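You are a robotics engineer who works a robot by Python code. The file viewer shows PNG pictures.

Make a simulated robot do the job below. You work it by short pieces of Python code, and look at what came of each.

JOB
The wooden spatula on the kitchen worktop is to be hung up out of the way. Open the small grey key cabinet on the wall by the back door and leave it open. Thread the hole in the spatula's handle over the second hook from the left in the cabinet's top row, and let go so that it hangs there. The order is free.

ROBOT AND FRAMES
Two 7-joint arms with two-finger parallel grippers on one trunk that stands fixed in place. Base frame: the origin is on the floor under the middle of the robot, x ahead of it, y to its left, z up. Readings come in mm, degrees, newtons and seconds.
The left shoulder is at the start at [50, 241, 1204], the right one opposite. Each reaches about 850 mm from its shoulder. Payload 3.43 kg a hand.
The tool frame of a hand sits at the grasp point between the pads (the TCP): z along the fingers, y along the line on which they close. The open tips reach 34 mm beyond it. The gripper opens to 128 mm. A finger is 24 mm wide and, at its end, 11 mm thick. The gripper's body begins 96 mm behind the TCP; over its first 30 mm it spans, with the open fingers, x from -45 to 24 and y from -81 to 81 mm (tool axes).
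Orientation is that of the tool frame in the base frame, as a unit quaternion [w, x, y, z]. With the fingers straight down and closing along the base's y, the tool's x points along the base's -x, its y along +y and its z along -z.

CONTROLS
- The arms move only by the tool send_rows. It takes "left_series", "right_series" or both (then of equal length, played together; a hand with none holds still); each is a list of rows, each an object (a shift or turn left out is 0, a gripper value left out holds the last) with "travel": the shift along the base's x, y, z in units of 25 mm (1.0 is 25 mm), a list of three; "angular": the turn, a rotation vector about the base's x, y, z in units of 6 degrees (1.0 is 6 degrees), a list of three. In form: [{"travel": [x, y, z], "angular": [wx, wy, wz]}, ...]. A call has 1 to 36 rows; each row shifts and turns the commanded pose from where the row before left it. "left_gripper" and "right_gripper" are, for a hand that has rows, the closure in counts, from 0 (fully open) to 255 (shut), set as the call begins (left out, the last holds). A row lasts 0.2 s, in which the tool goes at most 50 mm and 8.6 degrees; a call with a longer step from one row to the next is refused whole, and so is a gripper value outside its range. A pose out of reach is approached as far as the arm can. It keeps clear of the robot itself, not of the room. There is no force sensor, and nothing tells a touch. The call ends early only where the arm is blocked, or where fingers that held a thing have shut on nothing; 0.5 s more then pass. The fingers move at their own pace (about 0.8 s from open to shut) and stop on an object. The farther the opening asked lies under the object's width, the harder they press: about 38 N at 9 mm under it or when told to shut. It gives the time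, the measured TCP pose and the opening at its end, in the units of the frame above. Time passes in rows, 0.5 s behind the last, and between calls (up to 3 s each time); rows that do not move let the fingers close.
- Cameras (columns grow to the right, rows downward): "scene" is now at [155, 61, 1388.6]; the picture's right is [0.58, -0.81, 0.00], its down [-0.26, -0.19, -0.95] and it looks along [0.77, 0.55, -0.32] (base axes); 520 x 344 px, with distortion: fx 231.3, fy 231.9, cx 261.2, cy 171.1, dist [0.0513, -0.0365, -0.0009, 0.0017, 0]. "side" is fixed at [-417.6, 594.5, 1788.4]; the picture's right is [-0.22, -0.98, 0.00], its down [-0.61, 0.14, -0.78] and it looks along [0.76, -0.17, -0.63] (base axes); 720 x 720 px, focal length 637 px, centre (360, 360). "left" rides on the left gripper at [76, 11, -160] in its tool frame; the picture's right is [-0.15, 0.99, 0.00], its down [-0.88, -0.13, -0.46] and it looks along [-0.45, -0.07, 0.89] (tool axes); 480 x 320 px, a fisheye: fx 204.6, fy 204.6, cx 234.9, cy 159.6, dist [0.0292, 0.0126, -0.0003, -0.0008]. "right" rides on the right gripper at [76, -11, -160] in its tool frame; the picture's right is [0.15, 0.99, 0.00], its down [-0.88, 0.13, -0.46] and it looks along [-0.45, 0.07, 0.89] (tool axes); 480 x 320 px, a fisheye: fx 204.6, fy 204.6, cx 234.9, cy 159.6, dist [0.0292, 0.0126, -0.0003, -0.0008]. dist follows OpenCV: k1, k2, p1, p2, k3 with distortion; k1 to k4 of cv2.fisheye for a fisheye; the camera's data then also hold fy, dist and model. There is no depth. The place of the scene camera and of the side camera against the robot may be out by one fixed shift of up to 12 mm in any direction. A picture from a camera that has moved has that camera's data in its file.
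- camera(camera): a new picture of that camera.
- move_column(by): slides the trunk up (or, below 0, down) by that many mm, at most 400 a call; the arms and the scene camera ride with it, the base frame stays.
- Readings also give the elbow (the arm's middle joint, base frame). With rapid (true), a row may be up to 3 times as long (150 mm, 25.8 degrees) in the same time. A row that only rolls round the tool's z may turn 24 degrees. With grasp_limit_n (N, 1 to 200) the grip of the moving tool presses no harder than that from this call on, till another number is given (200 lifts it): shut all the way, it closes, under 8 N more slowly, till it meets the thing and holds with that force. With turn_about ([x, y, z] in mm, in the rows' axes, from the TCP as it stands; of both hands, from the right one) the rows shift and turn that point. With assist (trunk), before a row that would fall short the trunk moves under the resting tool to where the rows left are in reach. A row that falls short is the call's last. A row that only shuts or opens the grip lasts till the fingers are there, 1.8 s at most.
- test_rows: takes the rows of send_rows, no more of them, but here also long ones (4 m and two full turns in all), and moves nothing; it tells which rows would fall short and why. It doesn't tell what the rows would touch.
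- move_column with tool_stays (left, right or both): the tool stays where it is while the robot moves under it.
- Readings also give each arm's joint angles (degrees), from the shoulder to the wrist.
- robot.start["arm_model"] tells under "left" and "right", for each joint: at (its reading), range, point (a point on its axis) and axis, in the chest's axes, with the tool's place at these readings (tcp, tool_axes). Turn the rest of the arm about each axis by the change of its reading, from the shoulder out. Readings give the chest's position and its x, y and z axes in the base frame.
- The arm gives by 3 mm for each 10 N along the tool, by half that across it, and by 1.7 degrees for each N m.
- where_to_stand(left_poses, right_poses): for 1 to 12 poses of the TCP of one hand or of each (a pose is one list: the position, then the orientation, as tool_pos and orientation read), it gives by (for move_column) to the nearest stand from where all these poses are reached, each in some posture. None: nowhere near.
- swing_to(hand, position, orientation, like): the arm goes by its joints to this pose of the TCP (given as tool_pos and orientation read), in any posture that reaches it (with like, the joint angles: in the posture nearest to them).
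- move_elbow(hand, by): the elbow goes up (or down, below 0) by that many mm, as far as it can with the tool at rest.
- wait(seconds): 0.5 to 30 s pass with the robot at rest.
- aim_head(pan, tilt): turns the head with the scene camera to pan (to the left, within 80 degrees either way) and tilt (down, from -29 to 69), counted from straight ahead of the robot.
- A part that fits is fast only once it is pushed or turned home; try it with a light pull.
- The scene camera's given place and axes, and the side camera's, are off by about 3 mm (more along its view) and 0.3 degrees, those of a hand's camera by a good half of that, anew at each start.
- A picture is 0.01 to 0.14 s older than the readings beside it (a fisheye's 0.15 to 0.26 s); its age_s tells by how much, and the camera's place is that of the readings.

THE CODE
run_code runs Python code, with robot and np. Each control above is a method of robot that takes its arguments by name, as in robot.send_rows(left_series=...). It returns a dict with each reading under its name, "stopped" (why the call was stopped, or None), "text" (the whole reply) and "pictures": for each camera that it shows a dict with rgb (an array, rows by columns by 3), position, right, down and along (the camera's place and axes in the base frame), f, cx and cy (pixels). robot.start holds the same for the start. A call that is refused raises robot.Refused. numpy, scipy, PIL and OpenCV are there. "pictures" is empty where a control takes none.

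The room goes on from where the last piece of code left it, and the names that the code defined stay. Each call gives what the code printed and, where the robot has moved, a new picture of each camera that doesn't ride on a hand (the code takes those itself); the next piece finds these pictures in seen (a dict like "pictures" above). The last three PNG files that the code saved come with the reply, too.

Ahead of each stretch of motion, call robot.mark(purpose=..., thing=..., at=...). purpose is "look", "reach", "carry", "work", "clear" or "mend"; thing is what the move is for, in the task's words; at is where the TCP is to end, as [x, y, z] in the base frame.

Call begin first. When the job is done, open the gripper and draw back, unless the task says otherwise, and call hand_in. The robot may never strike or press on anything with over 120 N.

Request:
begin()

```text
The code runs in /workdir/runs/start0.
t: 0.0
left_tool_pos: [348.6, 369.2, 1409.0]
left_orientation: [0.001, -0.001, 1.0, 0.0]
left_finger_gap: 128.0
left_joint angles: [165.6, -8.6, 131.7, 60.2, 18.2, 115.2, 141.2]
left_elbow: [139.9, 210.5, 1497.8]
right_tool_pos: [305.5, 10.0, 1388.0]
right_orientation: [-0.001, 0.0, 1.0, 0.0]
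right_finger_gap: 127.9
right_joint angles: [153.7, 1.3, -99.1, 58.5, -29.2, 115.2, -113.5]
right_elbow: [192.2, -230.3, 1482.7]
trunk travel left (down, up): [-376.0, 25.0]
chest position: [0.3, 0.3, 1203.9]
chest axes: [[1.0, 0.0, 0.0], [0.0, 1.0, 0.0], [0.0, 0.0, 1.0]]
head pan, tilt: [35.7, 18.9]
at 0 s; pictures: scene, side
```

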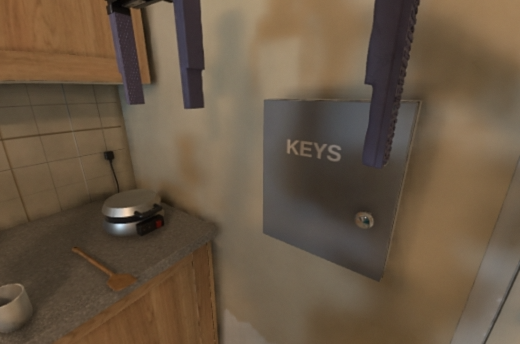

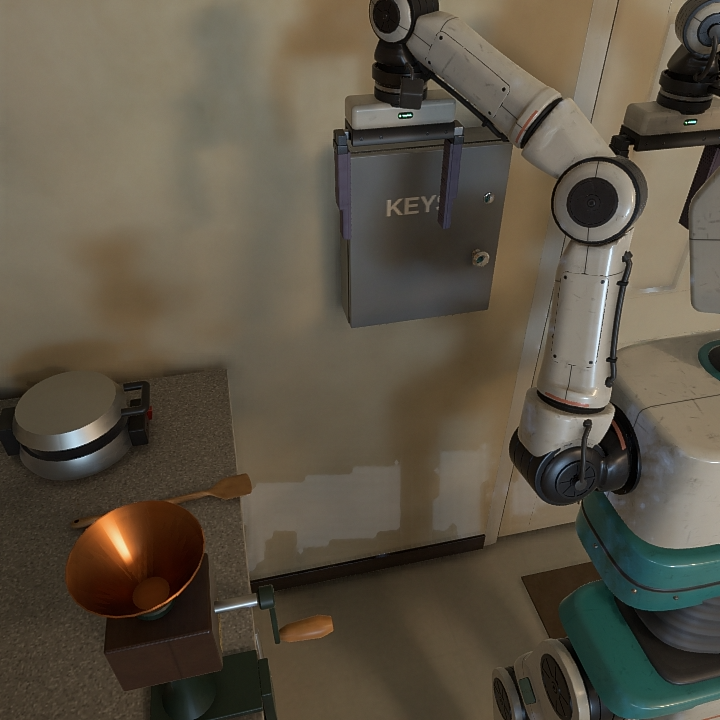

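```python
import cv2, json
from PIL import Image
print(robot.start.keys())
print(robot.start['arm_model'])
for k,v in robot.start['pictures'].items():
    print(k,{a:b for a,b in v.items() if a!='rgb'})
def save(p,name,box=None,s=1):
    im=Image.fromarray(p['rgb'])
    if box: im=im.crop(box)
    im=im.resize((int(im.width*s),int(im.height*s)),Image.BICUBIC); im.save(name)
P0=robot.start['pictures']
save(P0['scene'],'a.png',s=2.5)
l=robot.camera(camera='left'); r=robot.camera(camera='right')
print(l['text'])
L0=l['pictures']['left'];R0=r['pictures']['right']
print({a:b for a,b in L0.items() if a!='rgb'})
save(L0,'b.png',s=2);save(R0,'c.png',s=2)
```

```text
dict_keys(['stopped', 'text', 't', 'left_tool_pos', 'left_orientation', 'left_finger_gap', 'left_joint angles', 'left_elbow', 'right_tool_pos', 'right_orientation', 'right_finger_gap', 'right_joint angles', 'right_elbow', 'trunk travel left (down, up)', 'chest position', 'chest axes', 'head pan, tilt', 'pictures', 'arm_model'])
{'left': {'at': [165.63, -8.64, 131.69, 60.24, 18.17, 115.16, 141.2], 'range': [[-66.0, 170.0], [-23.0, 147.0], [-147.0, 147.0], [2.0, 144.0], [-164.0, 164.0], [-115.0, 115.0], [-172.0, 172.0]], 'point': [[50.0, 176.8, 0.0], [50.0, 241.2, 0.0], [72.8, 227.2, 89.1], [139.5, 209.4, 295.8], [204.8, 253.8, 353.9], [348.7, 369.3, 440.9], [348.7, 369.4, 385.9]], 'axis': [[0.0, -1.0, 0.0], [-0.9687, 0.0, 0.2482], [-0.2454, 0.1502, -0.9577], [-0.6986, 0.6576, 0.2821], [-0.7053, -0.5663, -0.4264], [-0.6262, 0.7797, 0.0001], [-0.001, -0.0009, 1.0]], 'slides': [False, False, False, False, False, False, False], 'tcp': [348.9, 369.5, 204.9], 'tool_axes': [[-1.0, 0.0005, -0.001], [0.0005, 1.0, 0.0009], [0.001, 0.0009, -1.0]]}, 'right': {'at': [153.66, 1.26, -99.1, 58.46, -29.17, 115.16, -113.48], 'range':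 [[-66.0, 170.0], [-23.0, 147.0], [-147.0, 147.0], [2.0, 144.0], [-164.0, 164.0], [-115.0, 115.0], [-172.0, 172.0]], 'point': [[50.0, -176.7, 0.0], [50.0, -241.1, 0.0], [91.3, -243.2, 83.3], [190.5, -228.2, 276.7], [231.2, -159.2, 333.4], [304.8, 10.1, 420.2], [304.8, 10.1, 365.2]], 'axis': [[0.0, -1.0, 0.0], [0.8962, 0.0, -0.4437], [0.4436, -0.0219, 0.896], [-0.8834, 0.1581, 0.4412], [0.361, 0.8299, 0.4254], [-0.917, 0.3988, 0.0002], [-0.0001, 0.0003, -1.0]], 'slides': [False, False, False, False, False, False, False], 'tcp': [304.8, 10.1, 184.2], 'tool_axes': [[-1.0, 0.0004, 0.0001], [0.0004, 1.0, 0.0003], [-0.0001, 0.0003, -1.0]]}}
scene {'position': array([ 155. ,   61. , 1388.6]), 'right': array([ 0.5838, -0.8119,  0.    ]), 'down': array([-0.2633, -0.1893, -0.946 ]), 'along': array([ 0.768 ,  0.5522, -0.3243]), 'f': 231.3, 'cx': 261.2, 'cy': 171.1, 'fy': 231.9, 'dist': array([ 0.0513, -0.0365, -0.0009,  0.0017,  0.    ]), 'model': 'radial', 'age_s': 0.031}
right {'position': array([ 2.2770e+02, -1.2000e+00,  1.5473e+03]), 'right': array([-1.455e-01,  9.894e-01,  2.000e-04]), 'down': array([0.8803, 0.1294, 0.4563]), 'along': array([ 0.4515,  0.0665, -0.8898]), 'f': 204.6, 'cx': 234.9, 'cy': 159.6, 'fy': 204.6, 'dist': array([ 0.0292,  0.0126, -0.0003, -0.0008]), 'model': 'fisheye', 'age_s': 0.239}
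left {'position': array([ 273.5,  380. , 1568.5]), 'right': array([ 1.457e-01,  9.894e-01, -2.000e-04]), 'down': array([ 0.8803, -0.1295,  0.4563]), 'along': array([ 0.4514, -0.0667, -0.8898]), 'f': 204.6, 'cx': 234.9, 'cy': 159.6, 'fy': 204.6, 'dist': array([ 0.0292,  0.0126, -0.0003, -0.0008]), 'model': 'fisheye', 'age_s': 0.206}
side {'position': array([-417.6,  594.5, 1788.4]), 'right': array([-0.2193, -0.9757,  0.    ]), 'down': array([-0.6136,  0.1379, -0.7775]), 'along': array([ 0.7586, -0.1705, -0.6289]), 'f': 637.3, 'cx': 360.0, 'cy': 360.0, 'age_s': 0.094}
taken
{'position': array([ 273.5,  380. , 1568.5]), 'right': array([ 1.457e-01,  9.894e-01, -2.000e-04]), 'down': array([ 0.8803, -0.1295,  0.4563]), 'along': array([ 0.4514, -0.0667, -0.8898]), 'f': 204.6, 'cx': 234.9, 'cy': 159.6, 'fy': 204.6, 'dist': array([ 0.0292,  0.0126, -0.0003, -0.0008]), 'model': 'fisheye', 'age_s': 0.206}
at 0 s; pictures: a.png, b.png, c.png
```

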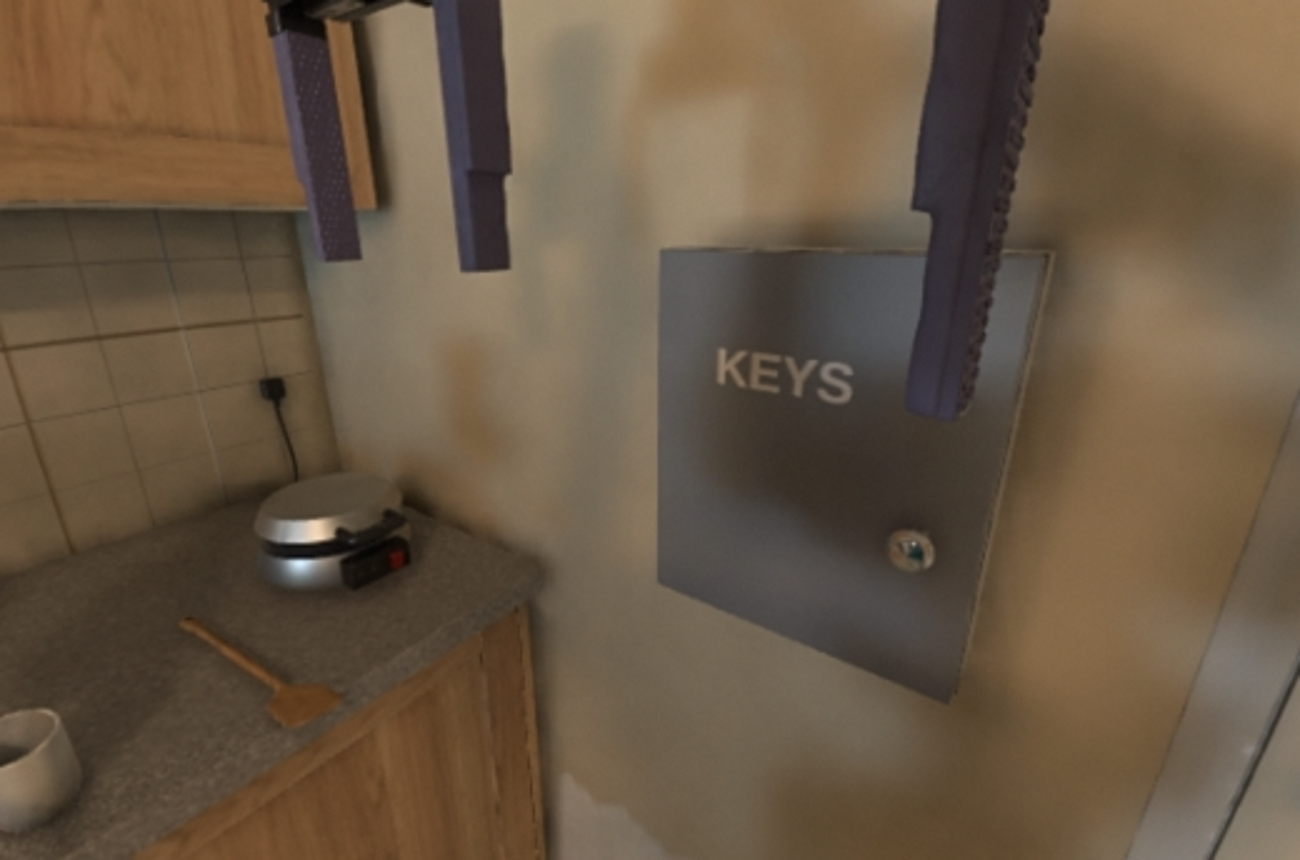

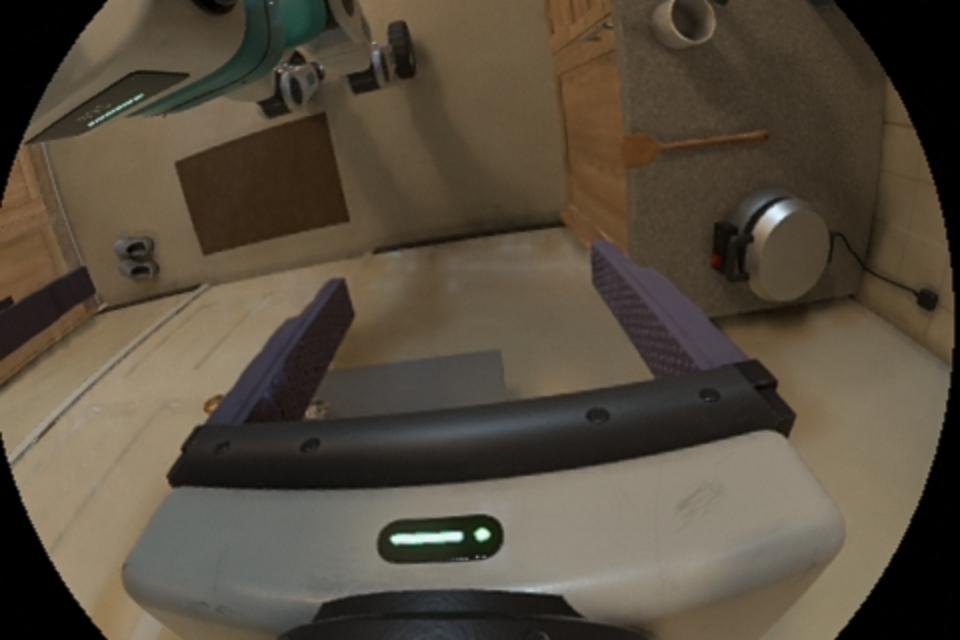

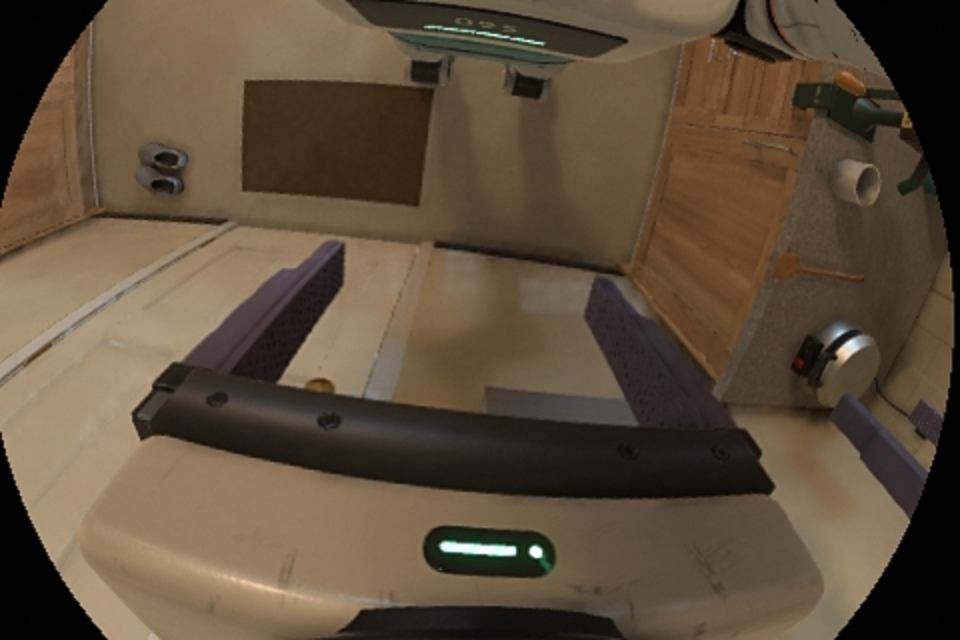

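```python
from scipy.spatial.transform import Rotation as Rot
from PIL import ImageDraw
np.set_printoptions(precision=2,suppress=True)
def Kof(p): return np.array([[p['f'],0,p['cx']],[0,p.get('fy',p['f']),p['cy']],[0,0,1.]])
def Rof(p): return np.array([p['right'],p['down'],p['along']],float)
def ray(p,uv):
    pt=np.array([[uv]],float);K=Kof(p)
    m=p.get('model')
    if m=='fisheye': n=cv2.fisheye.undistortPoints(pt,K,np.array(p['dist'],float))[0,0]
    elif m: n=cv2.undistortPoints(pt,K,np.array(p['dist'],float))[0,0]
    else: n=np.array([(uv[0]-K[0,2])/K[0,0],(uv[1]-K[1,2])/K[1,1]])
    d=np.array([n[0],n[1],1])@Rof(p)
    return np.array(p['position'],float),d/np.linalg.norm(d)
def proj(p,X):
    X=np.atleast_2d(np.array(X,float)); c=(X-p['position'])@Rof(p).T;K=Kof(p);m=p.get('model')
    if m=='fisheye':
        r=np.hypot(c[:,0],c[:,1]);th=np.arctan2(r,c[:,2]);k=p['dist']
        td=th*(1+k[0]*th**2+k[1]*th**4+k[2]*th**6+k[3]*th**8)
        u=np.c_[K[0,0]*td*c[:,0]/r+K[0,2],K[1,1]*td*c[:,1]/r+K[1,2]]
    else:
        u=cv2.projectPoints(c,np.zeros(3),np.zeros(3),K,np.array(p['dist'],float) if m else None)[0][:,0]
    return u
def tri(*obs):
    A=np.zeros((3,3));b=np.zeros(3);rs=[]
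    for p,uv in obs:
        o,d=ray(p,uv);M=np.eye(3)-np.outer(d,d);A+=M;b+=M@o;rs.append((o,M))
    X=np.linalg.solve(A,b)
    return X,np.array([np.linalg.norm(M@(X-o)) for o,M in rs])
def onplane(p,uv,ax,val):
    o,d=ray(p,uv);return o+d*(val-o[ax])/d[ax]
def zoom(p,name,box,s,grid=10,marks=None,gain=1.0):
    a=np.clip(p['rgb'].astype(float)*gain,0,255).astype(np.uint8)
    im=Image.fromarray(a).crop(box);im=im.resize((im.width*s,im.height*s),Image.BICUBIC)
    d=ImageDraw.Draw(im)
    if grid:
        for u in range((box[0]//grid+1)*grid,box[2],grid):
            x=(u-box[0]+.5)*s;d.line([(x,0),(x,6)],fill='yellow');d.text((x-8,8),str(u),fill='yellow')
        for v in range((box[1]//grid+1)*grid,box[3],grid):
            y=(v-box[1]+.5)*s;d.line([(0,y),(6,y)],fill='yellow');d.text((8,y-5),str(v),fill='yellow')
    if marks is not None:
        for u,v in proj(p,marks):
            x=(u-box[0]+.5)*s;y=(v-box[1]+.5)*s;d.ellipse([x-2,y-2,x+2,y+2],outline='cyan')
    im.save(name)
zoom(P0['side'],'a.png',(320,110,540,340),4,20,gain=1.4)
zoom(P0['side'],'b.png',(50,440,280,560),5,20,gain=1.4)
zoom(P0['scene'],'c.png',(50,220,160,310),10,10,gain=1.4)
```

```text
at 0 s; pictures: a.png, b.png, c.png
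```

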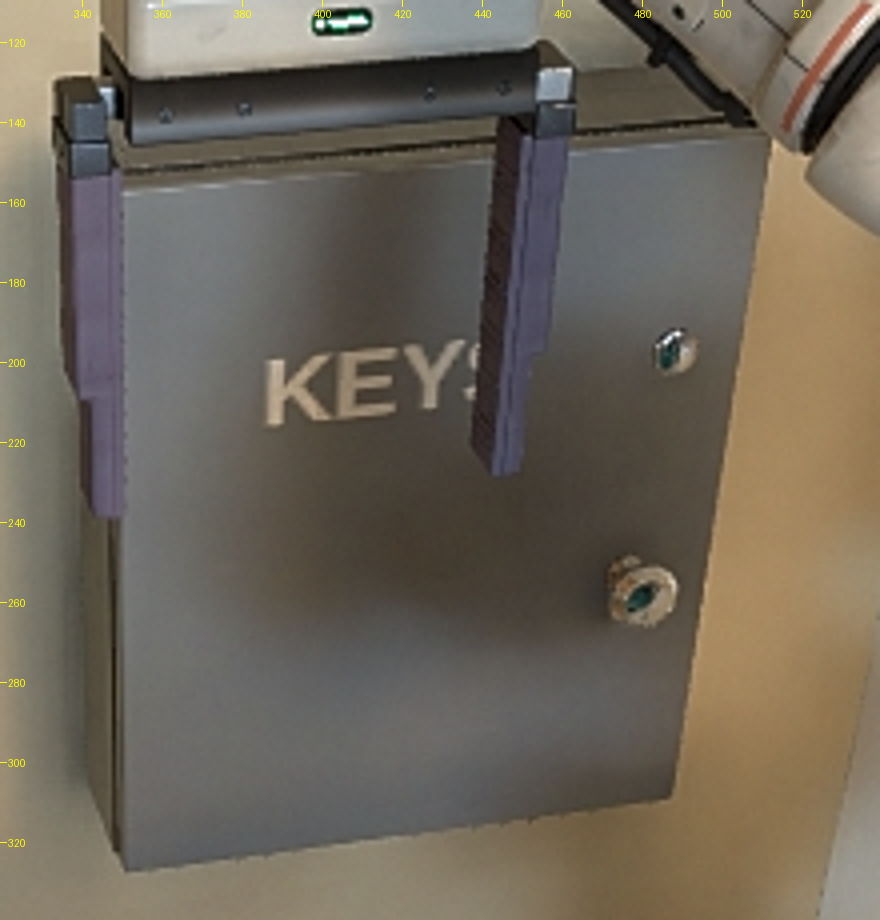

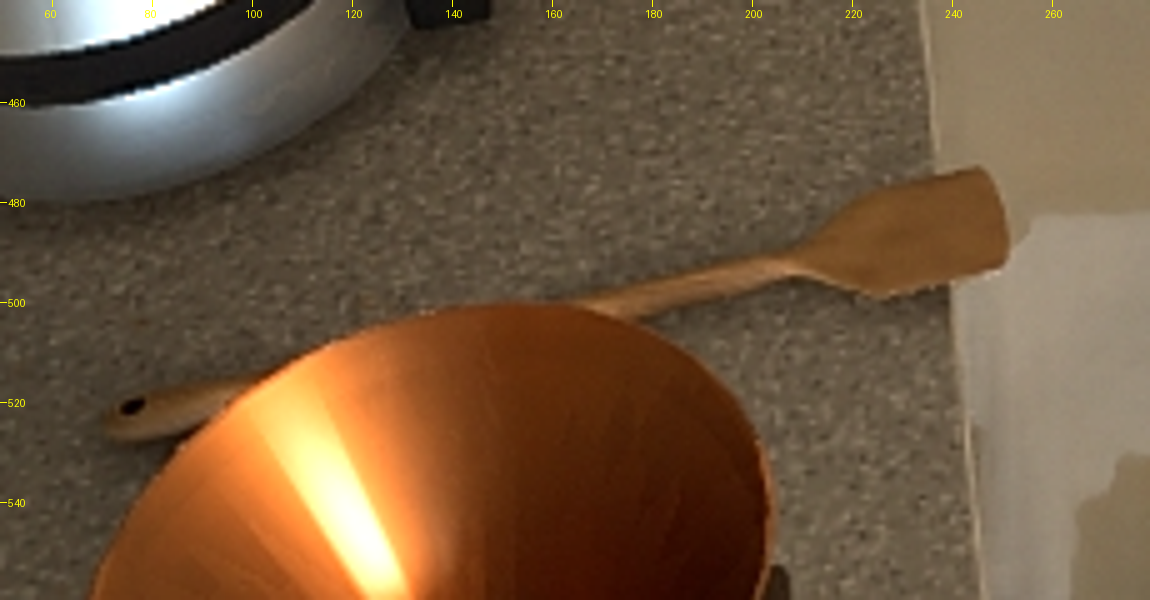

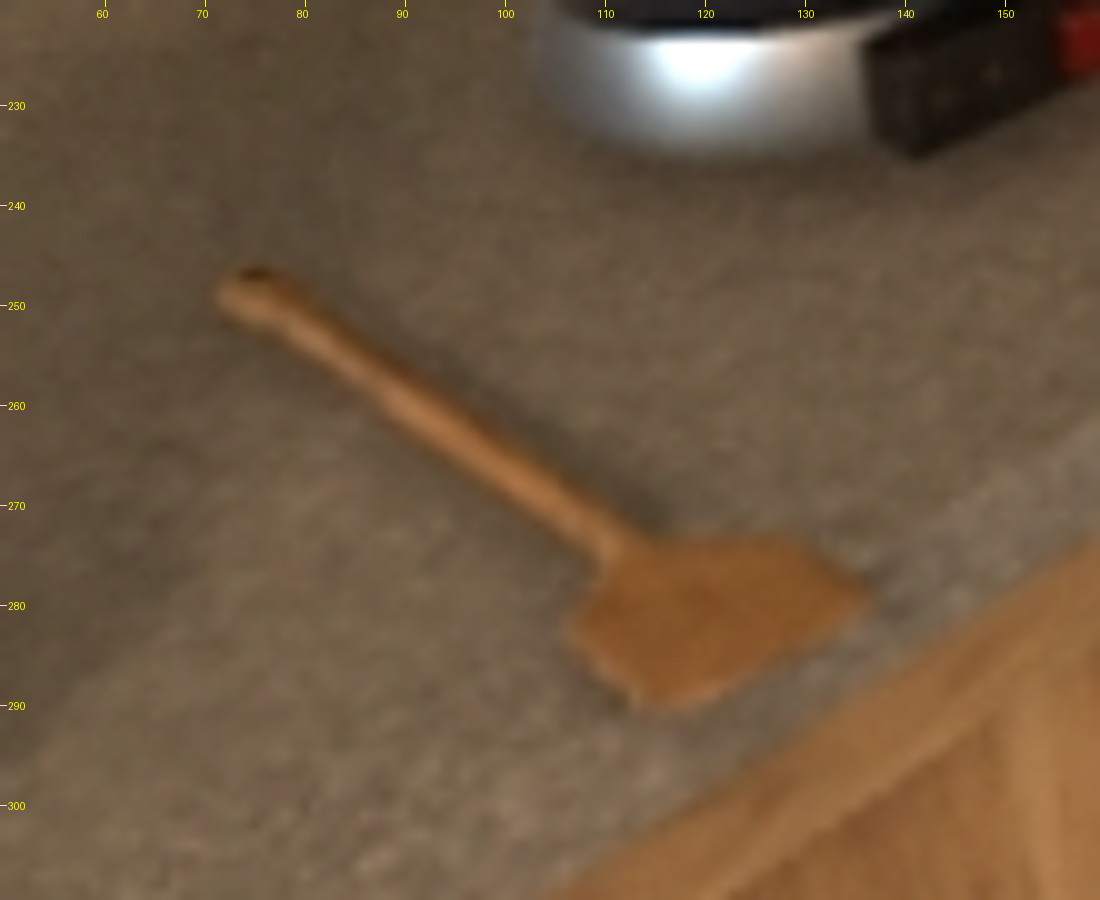

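```python
zoom(P0['scene'],'a.png',(250,85,440,295),5,10,gain=1.4)
zoom(L0,'b.png',(295,40,405,110),10,10,gain=1.6)
zoom(L0,'c.png',(130,155,280,225),8,10,gain=1.6)
```

```text
at 0 s; pictures: a.png, b.png, c.png
```

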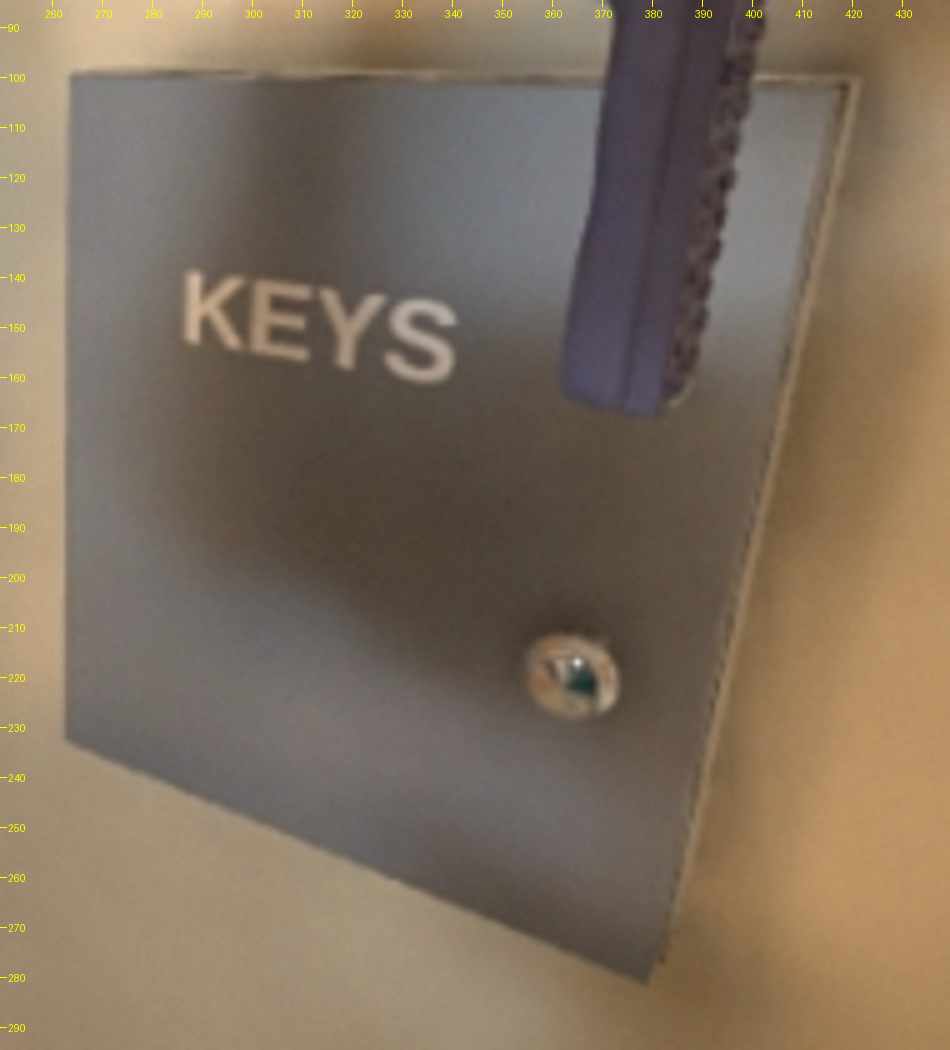

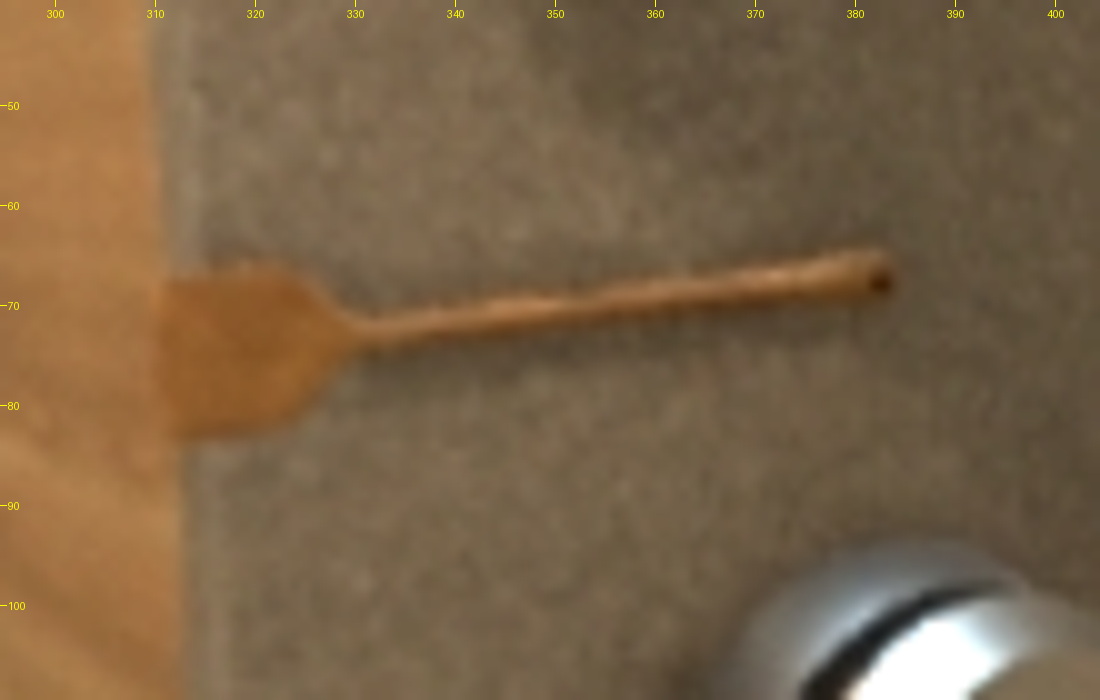

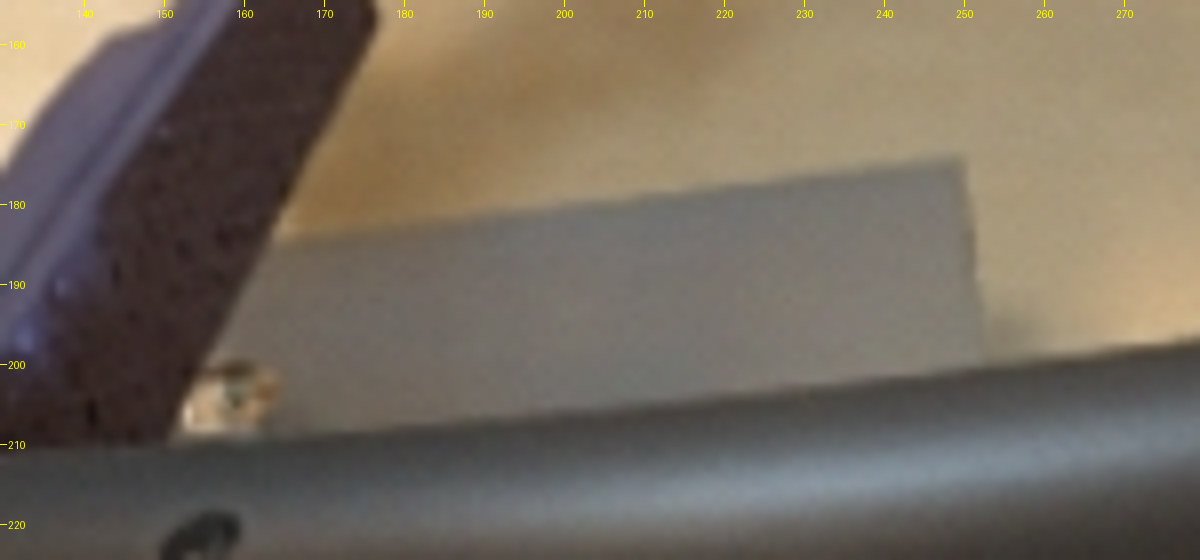

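```python
S=P0['scene'];D=P0['side']
print('BL',tri((S,(262.5,232.5)),(D,(350.7,327))),tri((S,(262.5,232.5)),(L0,(250,174))),tri((D,(350.7,327)),(L0,(250,174))))
print('BR',tri((S,(379.5,281.5)),(D,(487.5,308.7))), tri((S,(379.5,281.5)),(R0,(242.5,193.5))))
print('TR',tri((S,(417.5,101.5)),(D,(511.5,143))))
print('knob',tri((S,(364,219.7)),(D,(480.5,258.3))),tri((S,(364,219.7)),(L0,(158,202))))
print('K top',tri((S,(287.5,139)),(D,(387,199.5))))
print('hole',tri((S,(75,247)),(D,(76,521)),(L0,(382.5,67.7))),tri((S,(75,247)),(L0,(382.5,67.7))),tri((D,(76,521)),(L0,(382.5,67.7))))
print('neck',tri((S,(111,273)),(D,(208,492)),(L0,(330,73))))
print('bl1',tri((S,(137,279.5)),(D,(246,473)),(L0,(311.5,83.5))))
print('bl2',tri((S,(115,290.5)),(D,(250.5,492.5)),(L0,(310.5,67.5))))
print('counter corner',tri((S,(216,225)),(D,(227,369))))
zoom(R0,'a.png',(370,20,480,220),5,10,gain=1.6)
zoom(R0,'b.png',(220,170,340,230),8,10,gain=1.6)
```

```text
BL (array([ 609.78,  382.21, 1021.51]), array([3.88, 3.88])) (array([ 606.28,  379.27, 1021.26]), array([1.8, 1.8])) (array([ 605.01,  381.05, 1028.52]), array([2.93, 2.93]))
BR (array([ 605.84,   88.12, 1024.84]), array([4.08, 4.08])) (array([ 627.33,   86.09, 1000.77]), array([3.2, 3.2]))
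TR (array([ 620.44,   86.22, 1373.25]), array([2.56, 2.56]))
knob (array([ 586.22,  129.74, 1161.8 ]), array([4.16, 4.16])) (array([ 574.81,  128.78, 1163.14]), array([0.12, 0.12]))
K top (array([ 611.96,  314.36, 1290.82]), array([3.99, 3.99]))
hole (array([318.66, 906.15, 918.75]), array([1.2 , 3.61, 4.44])) (array([316.71, 895.28, 925.69]), array([0.88, 0.88])) (array([319.88, 906.98, 916.4 ]), array([3.9, 3.9]))
neck (array([334.27, 690.41, 918.8 ]), array([2.74, 4.01, 6.22]))
bl1 (array([367.91, 623.44, 910.66]), array([1.33, 4.34, 4.2 ]))
bl2 (array([313.51, 619.39, 921.14]), array([1.8 , 3.89, 4.23]))
counter corner (array([671.96, 642.58, 913.52]), array([1.03, 1.03]))
at 0 s; pictures: a.png, b.png
```

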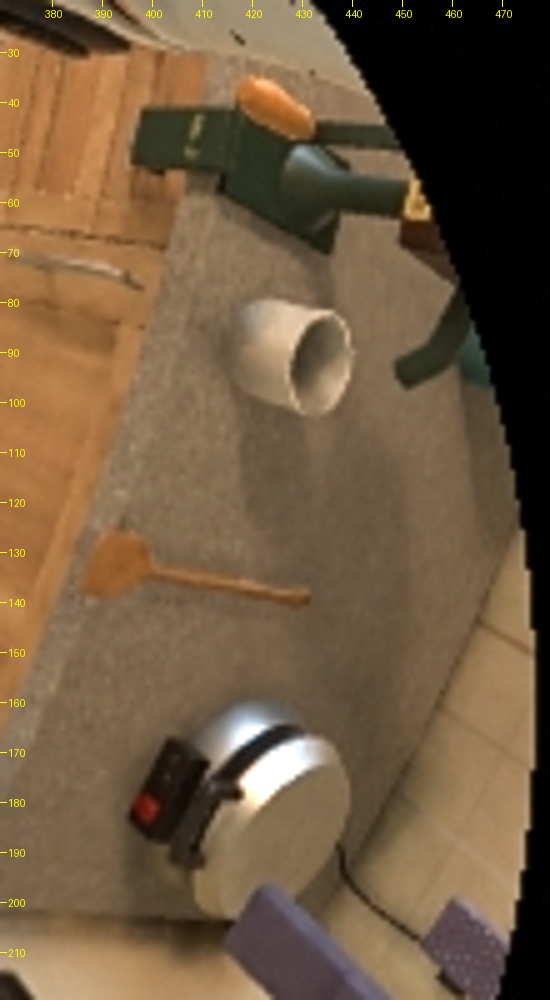

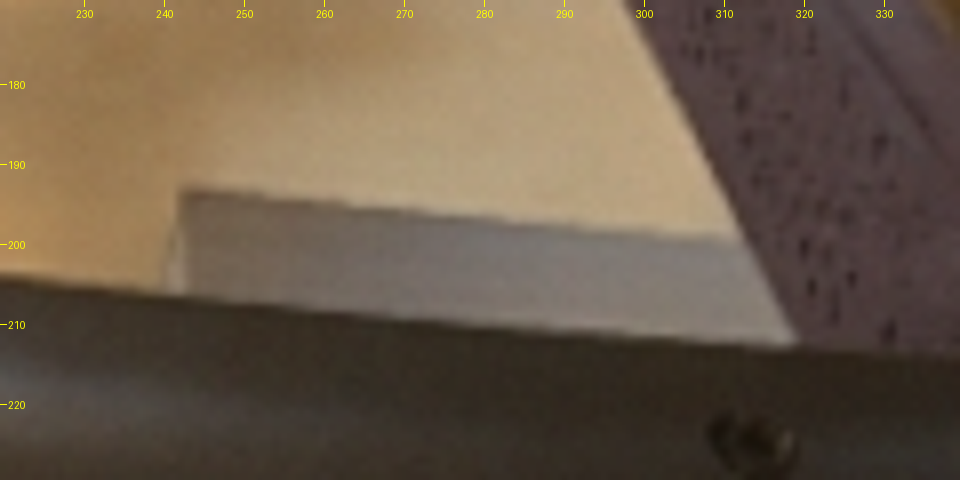

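```python
def q2R(q): return Rot.from_quat([q[1],q[2],q[3],q[0]]).as_matrix()
def R2q(R):
    q=Rot.from_matrix(R).as_quat();return [float(q[3]),float(q[0]),float(q[1]),float(q[2])]
st=robot.start
def tips(s,h):
    p=np.array(s[h+'_tool_pos']);R=q2R(s[h+'_orientation']);g=s[h+'_finger_gap']/2
    return np.array([p+R@np.array([x,sg*(g+t),34]) for sg in(-1,1) for t in (0,11) for x in(-12,12)])
T=np.r_[tips(st,'left'),tips(st,'right')[4:]]
zoom(D,'a.png',(320,180,470,260),8,10,marks=T,gain=1.5)
zoom(S,'b.png',(110,50,410,190),4,10,marks=T,gain=1.5)
zoom(L0,'c.png',(130,100,350,200),5,10,marks=T[:8],gain=1.5)
print('crank',tri((R0,(424,41)),(D,(307,629))))
print('mug',tri((R0,(433,92)),(L0,(346,9))))
print('base corner',onplane(D,(256,651),2,912),onplane(R0,(413,58),2,912))
for z in (1200,1250,1300): print('funnel',onplane(D,(135,557),2,z),onplane(D,(205,550),2,z),onplane(D,(140,501),2,z))
AM=st['arm_model']
def fk(h,q,chest=np.array([0.3,0.3,1203.9])):
    m=AM[h];R=np.eye(3);t=np.zeros(3);pts=[]
    for i in range(7):
        p=np.array(m['point'][i]);a=np.array(m['axis'][i]);a=a/np.linalg.norm(a)
        pts.append(R@p+t+chest)
        Ri=Rot.from_rotvec(a*np.radians(q[i]-m['at'][i])).as_matrix()
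        t=t+R@(p-Ri@p);R=R@Ri
    return R@np.array(m['tcp'])+t+chest,R@np.array(m['tool_axes']).T,np.array(pts)
for q in ([0]*7,[0,0,0,90,0,0,0],[0,30,0,90,0,0,0],[30,0,0,90,0,30,0]):
    p,R,pts=fk('left',q);print(q,p,R.T,pts[3],pts[5])
```

```text
crank (array([  -1.05,  567.8 , 1014.45]), array([2.48, 2.48]))
mug (array([133.85, 727.36, 974.06]), array([0.98, 0.98]))
base corner [ 40.42 640.54 912.  ] [ 38.42 634.36 912.  ]
funnel [  19.92  741.12 1200.  ] [  12.41  668.27 1200.  ] [  95.59  739.1  1200.  ]
funnel [ -17.26  728.66 1250.  ] [ -24.13  662.01 1250.  ] [  51.98  726.81 1250.  ]
funnel [ -54.43  716.2  1300.  ] [ -60.67  655.74 1300.  ] [   8.37  714.53 1300.  ]
[0, 0, 0, 0, 0, 0, 0] [ 50.34 241.38 357.89] [[-1.  0.  0.]
 [ 0.  1. -0.]
 [-0. -0. -1.]] [ 70.34 241.46 893.87] [ 50.31 241.53 593.89]
[0, 0, 0, 90, 0, 0, 0] [606.32 241.41 873.86] [[-0.  0. -1.]
 [-0.  1.  0.]
 [ 1.  0. -0.]] [ 70.34 241.46 893.87] [370.32 241.54 873.84]
[0, 30, 0, 90, 0, 0, 0] [606.32 406.44 918.03] [[-0.    0.5  -0.87]
 [-0.    0.87  0.5 ]
 [ 1.    0.   -0.  ]] [ 70.34 396.48 935.39] [370.32 406.57 918.08]
[30, 0, 0, 90, 0, 30, 0] [ 610.45  241.4  1282.46] [[ 0.87  0.   -0.5 ]
 [-0.    1.    0.  ]
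 [ 0.5  -0.    0.87]] [222.67 241.46 945.42] [ 492.47  241.54 1078.07]
at 0 s; pictures: a.png, b.png, c.png
```

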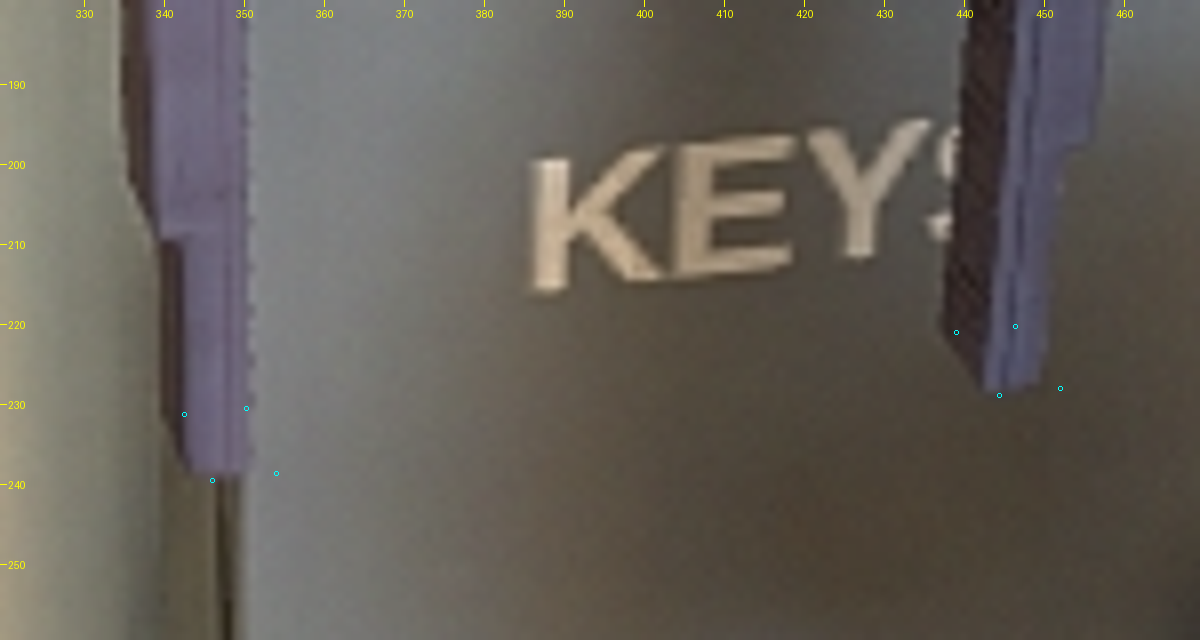

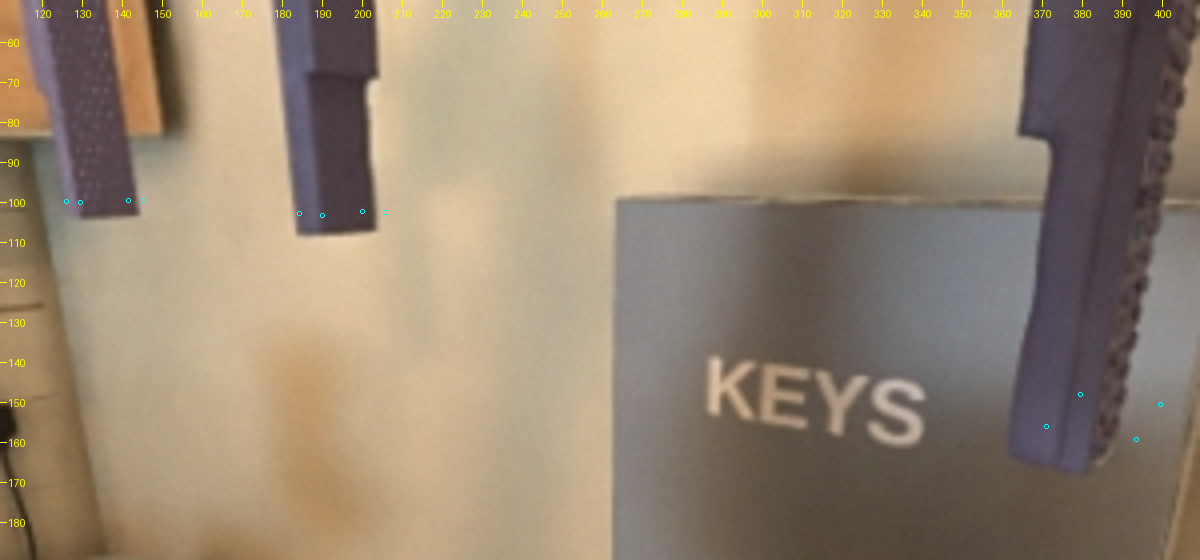

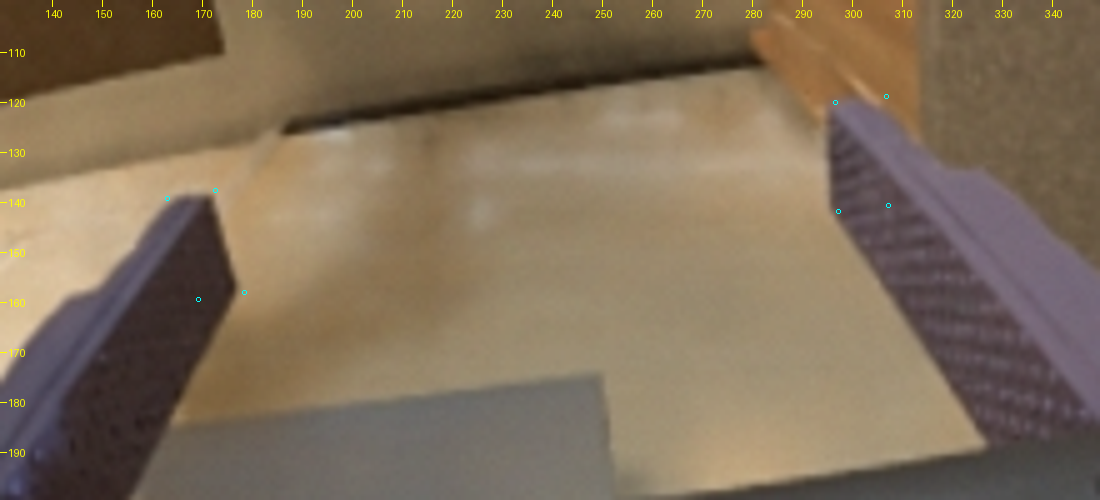

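```python
from scipy.optimize import least_squares
CAL={k:np.zeros(6) for k in('scene','side','left','right')}
def cor(p,name,c=None):
    c=CAL[name] if c is None else c
    q=dict(p);R=Rof(p)
    q['position']=np.array(p['position'])+(c[:3] if name in('scene','side') else c[:3]@R)
    R2=Rot.from_rotvec(np.radians(c[3:])).as_matrix()@R
    q['right'],q['down'],q['along']=R2
    return q
TL=tips(st,'left');TRr=tips(st,'right')
known=[(D,'side',TL[0],(442.7,228.3)),(D,'side',TL[1],(437.2,220.7)),(D,'side',TL[4],(350.7,238.2)),
 (S,'scene',TL[0],(183.7,108)),(S,'scene',TL[4],(129.5,104)),(S,'scene',TL[5],(144.2,103.2)),(S,'scene',TL[3],(203.5,107)),
 (S,'scene',TRr[4],(383,168.5)),(S,'scene',TRr[6],(361.5,164.5)),
 (L0,'left',TL[1],(171.7,138.3)),(L0,'left',TL[0],(176.8,157)),(L0,'left',TL[5],(295.3,120)),(L0,'left',TL[4],(295.5,141.5))]
for p,n,X,uv in known: print(n,proj(p,X)[0],uv)
```

```text
side [439.  221.1] (442.7, 228.3)
side [444.47 228.9 ] (437.2, 220.7)
side [350.35 230.54] (350.7, 238.2)
scene [200.06 102.3 ] (183.7, 108)
scene [145.36  99.73] (129.5, 104)
scene [129.72 100.13] (144.2, 103.2)
scene [190.23 103.31] (203.5, 107)
scene [399.74 150.51] (383, 168.5)
scene [379.68 148.14] (361.5, 164.5)
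left [172.54 137.56] (171.7, 138.3)
left [178.4  157.98] (176.8, 157)
left [296.58 120.  ] (295.3, 120)
left [297.28 141.9 ] (295.5, 141.5)
at 0 s; pictures: none, as the robot has not moved
```

```python
known=[(D,'side',TL[1],(442.7,228.3)),(D,'side',TL[0],(437.2,220.7)),(D,'side',TL[5],(350.7,238.2)),
 (S,'scene',TL[1],(183.7,108)),(S,'scene',TL[5],(129.5,104)),(S,'scene',TL[4],(144.2,103.2)),(S,'scene',TL[2],(203.5,107)),
 (S,'scene',TRr[5],(383,168.5)),(S,'scene',TRr[7],(361.5,164.5)),
 (L0,'left',TL[1],(171.7,138.3)),(L0,'left',TL[0],(176.8,157)),(L0,'left',TL[5],(295.3,120)),(L0,'left',TL[4],(295.5,141.5))]
feat={'BL':[(S,'scene',(262.5,232.5)),(D,'side',(350.7,327)),(L0,'left',(250,174))],
'BR':[(S,'scene',(379.5,281.5)),(D,'side',(487.5,308.7)),(R0,'right',(242,192.7))],
'TR':[(S,'scene',(416.5,102)),(D,'side',(511.5,143))],
'knob':[(S,'scene',(364,219.7)),(D,'side',(480.5,258.3))],
'K':[(S,'scene',(287.8,139)),(D,'side',(388,199.3))],
'hole':[(S,'scene',(75,247)),(D,'side',(76,521)),(L0,'left',(382.5,67.7))],
'neck':[(S,'scene',(111,273)),(D,'side',(208,492)),(L0,'left',(330,73)),(R0,'right',(400,134))],
'red':[(S,'scene',(158,224)),(L0,'left',(358,130)),(R0,'right',(398.7,181))]}
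def BA():
    names=list(CAL);fn=list(feat)
    x0=np.r_[np.zeros(24),np.concatenate([tri(*[(p,uv) for p,n,uv in feat[f]])[0] for f in fn])]
    def res(x):
        c={n:x[6*i:6*i+6] for i,n in enumerate(names)};r=[]
        for p,n,X,uv in known: r+=list((proj(cor(p,n,c[n]),X)[0]-uv)/1.0)
        for j,f in enumerate(fn):
            for p,n,uv in feat[f]: r+=list((proj(cor(p,n,c[n]),x[24+3*j:27+3*j])[0]-uv)/0.6)
        for n in names: r+=list(c[n]/(np.array([7,7,7,.3,.3,.3]) if n in('scene','side') else np.array([1.5,1.5,2,.17,.17,.17])))
        return np.array(r)
    s=least_squares(res,x0)
    for i,n in enumerate(names): CAL[n]=s.x[6*i:6*i+6];print(n,CAL[n])
    cov=np.linalg.inv(s.jac.T@s.jac);sd=np.sqrt(np.diag(cov))
    out={f:s.x[24+3*j:27+3*j] for j,f in enumerate(fn)}
    for j,f in enumerate(fn): print(f,out[f],sd[24+3*j:27+3*j])
    print('rms',np.sqrt(np.mean(s.fun**2)));return out
F=BA()
Sc=cor(S,'scene');Dc=cor(D,'side')
print('TL',onplane(Sc,(263.5,99.5),0,610),'lock',onplane(Dc,(488,197),0,608),'knob base',onplane(Dc,(476,253),0,610))
print('knob dia',[onplane(Sc,uv,0,F['knob'][0]) for uv in((354.7,219),(373.3,221),(364,211),(364,228.5))])
print([onplane(Dc,uv,0,F['knob'][0]) for uv in((472,258),(488.7,258),(480.5,250.5),(480.5,266))])
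print('back of side',onplane(Dc,(341.5,305),1,F['BL'][1]),onplane(Dc,(348.5,322),1,F['BL'][1]))
```

```text
scene [-0.52 -4.15  5.74  0.01 -0.08  0.21]
side [ 4.37 -1.06 -0.67  0.15 -0.22 -0.08]
left [ 0.89  0.27 -1.16  0.01 -0.12 -0.08]
right [ 1.    0.58 -0.48  0.08 -0.15  0.03]
BL [ 608.75  378.24 1023.82] [2.86 1.45 3.01]
BR [ 609.38   82.23 1023.68] [3.65 1.49 3.53]
TR [ 611.42   84.23 1376.89] [3.12 1.22 1.3 ]
knob [ 585.48  125.45 1164.2 ] [3.4  1.28 2.36]
K [ 607.37  308.24 1294.55] [2.64 1.26 1.55]
hole [318.84 902.66 922.21] [2.08 3.74 3.75]
neck [334.76 689.23 919.93] [1.72 2.48 3.24]
red [541.22 798.7  932.38] [3.8  6.29 6.07]
rms 0.4858896484358629
TL [ 610.    377.81 1376.27] lock [ 608.    116.8  1279.64] knob base [ 610.    125.06 1162.42]
knob dia [array([ 585.48,  141.76, 1159.68]), array([ 585.48,  109.77, 1166.81]), array([ 585.48,  127.84, 1181.65]), array([ 585.48,  123.04, 1145.69])]
[array([ 585.48,  143.2 , 1167.37]), array([ 585.48,  108.44, 1162.94]), array([ 585.48,  127.7 , 1181.75]), array([ 585.48,  123.25, 1147.06])]
back of side [ 700.03  378.24 1018.01] [ 628.18  378.24 1023.61]
at 0 s; pictures: none, as the robot has not moved
```

```python
def avg(cam,n=6):
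    ps=[robot.camera(camera=cam)['pictures'][cam] for i in range(n)]
    p=dict(ps[-1]);p['rgb']=np.clip(np.mean([q['rgb'].astype(float) for q in ps],0)+.5,0,255).astype(np.uint8);return p
Da=avg('side')
zoom(Da,'a.png',(325,230,385,335),10,10,gain=2)
zoom(Da,'b.png',(455,235,505,280),20,10,gain=1.8)
zoom(Da,'c.png',(330,115,530,175),6,10,gain=1.8)
```

```text
at 0 s; pictures: a.png, b.png, c.png
```

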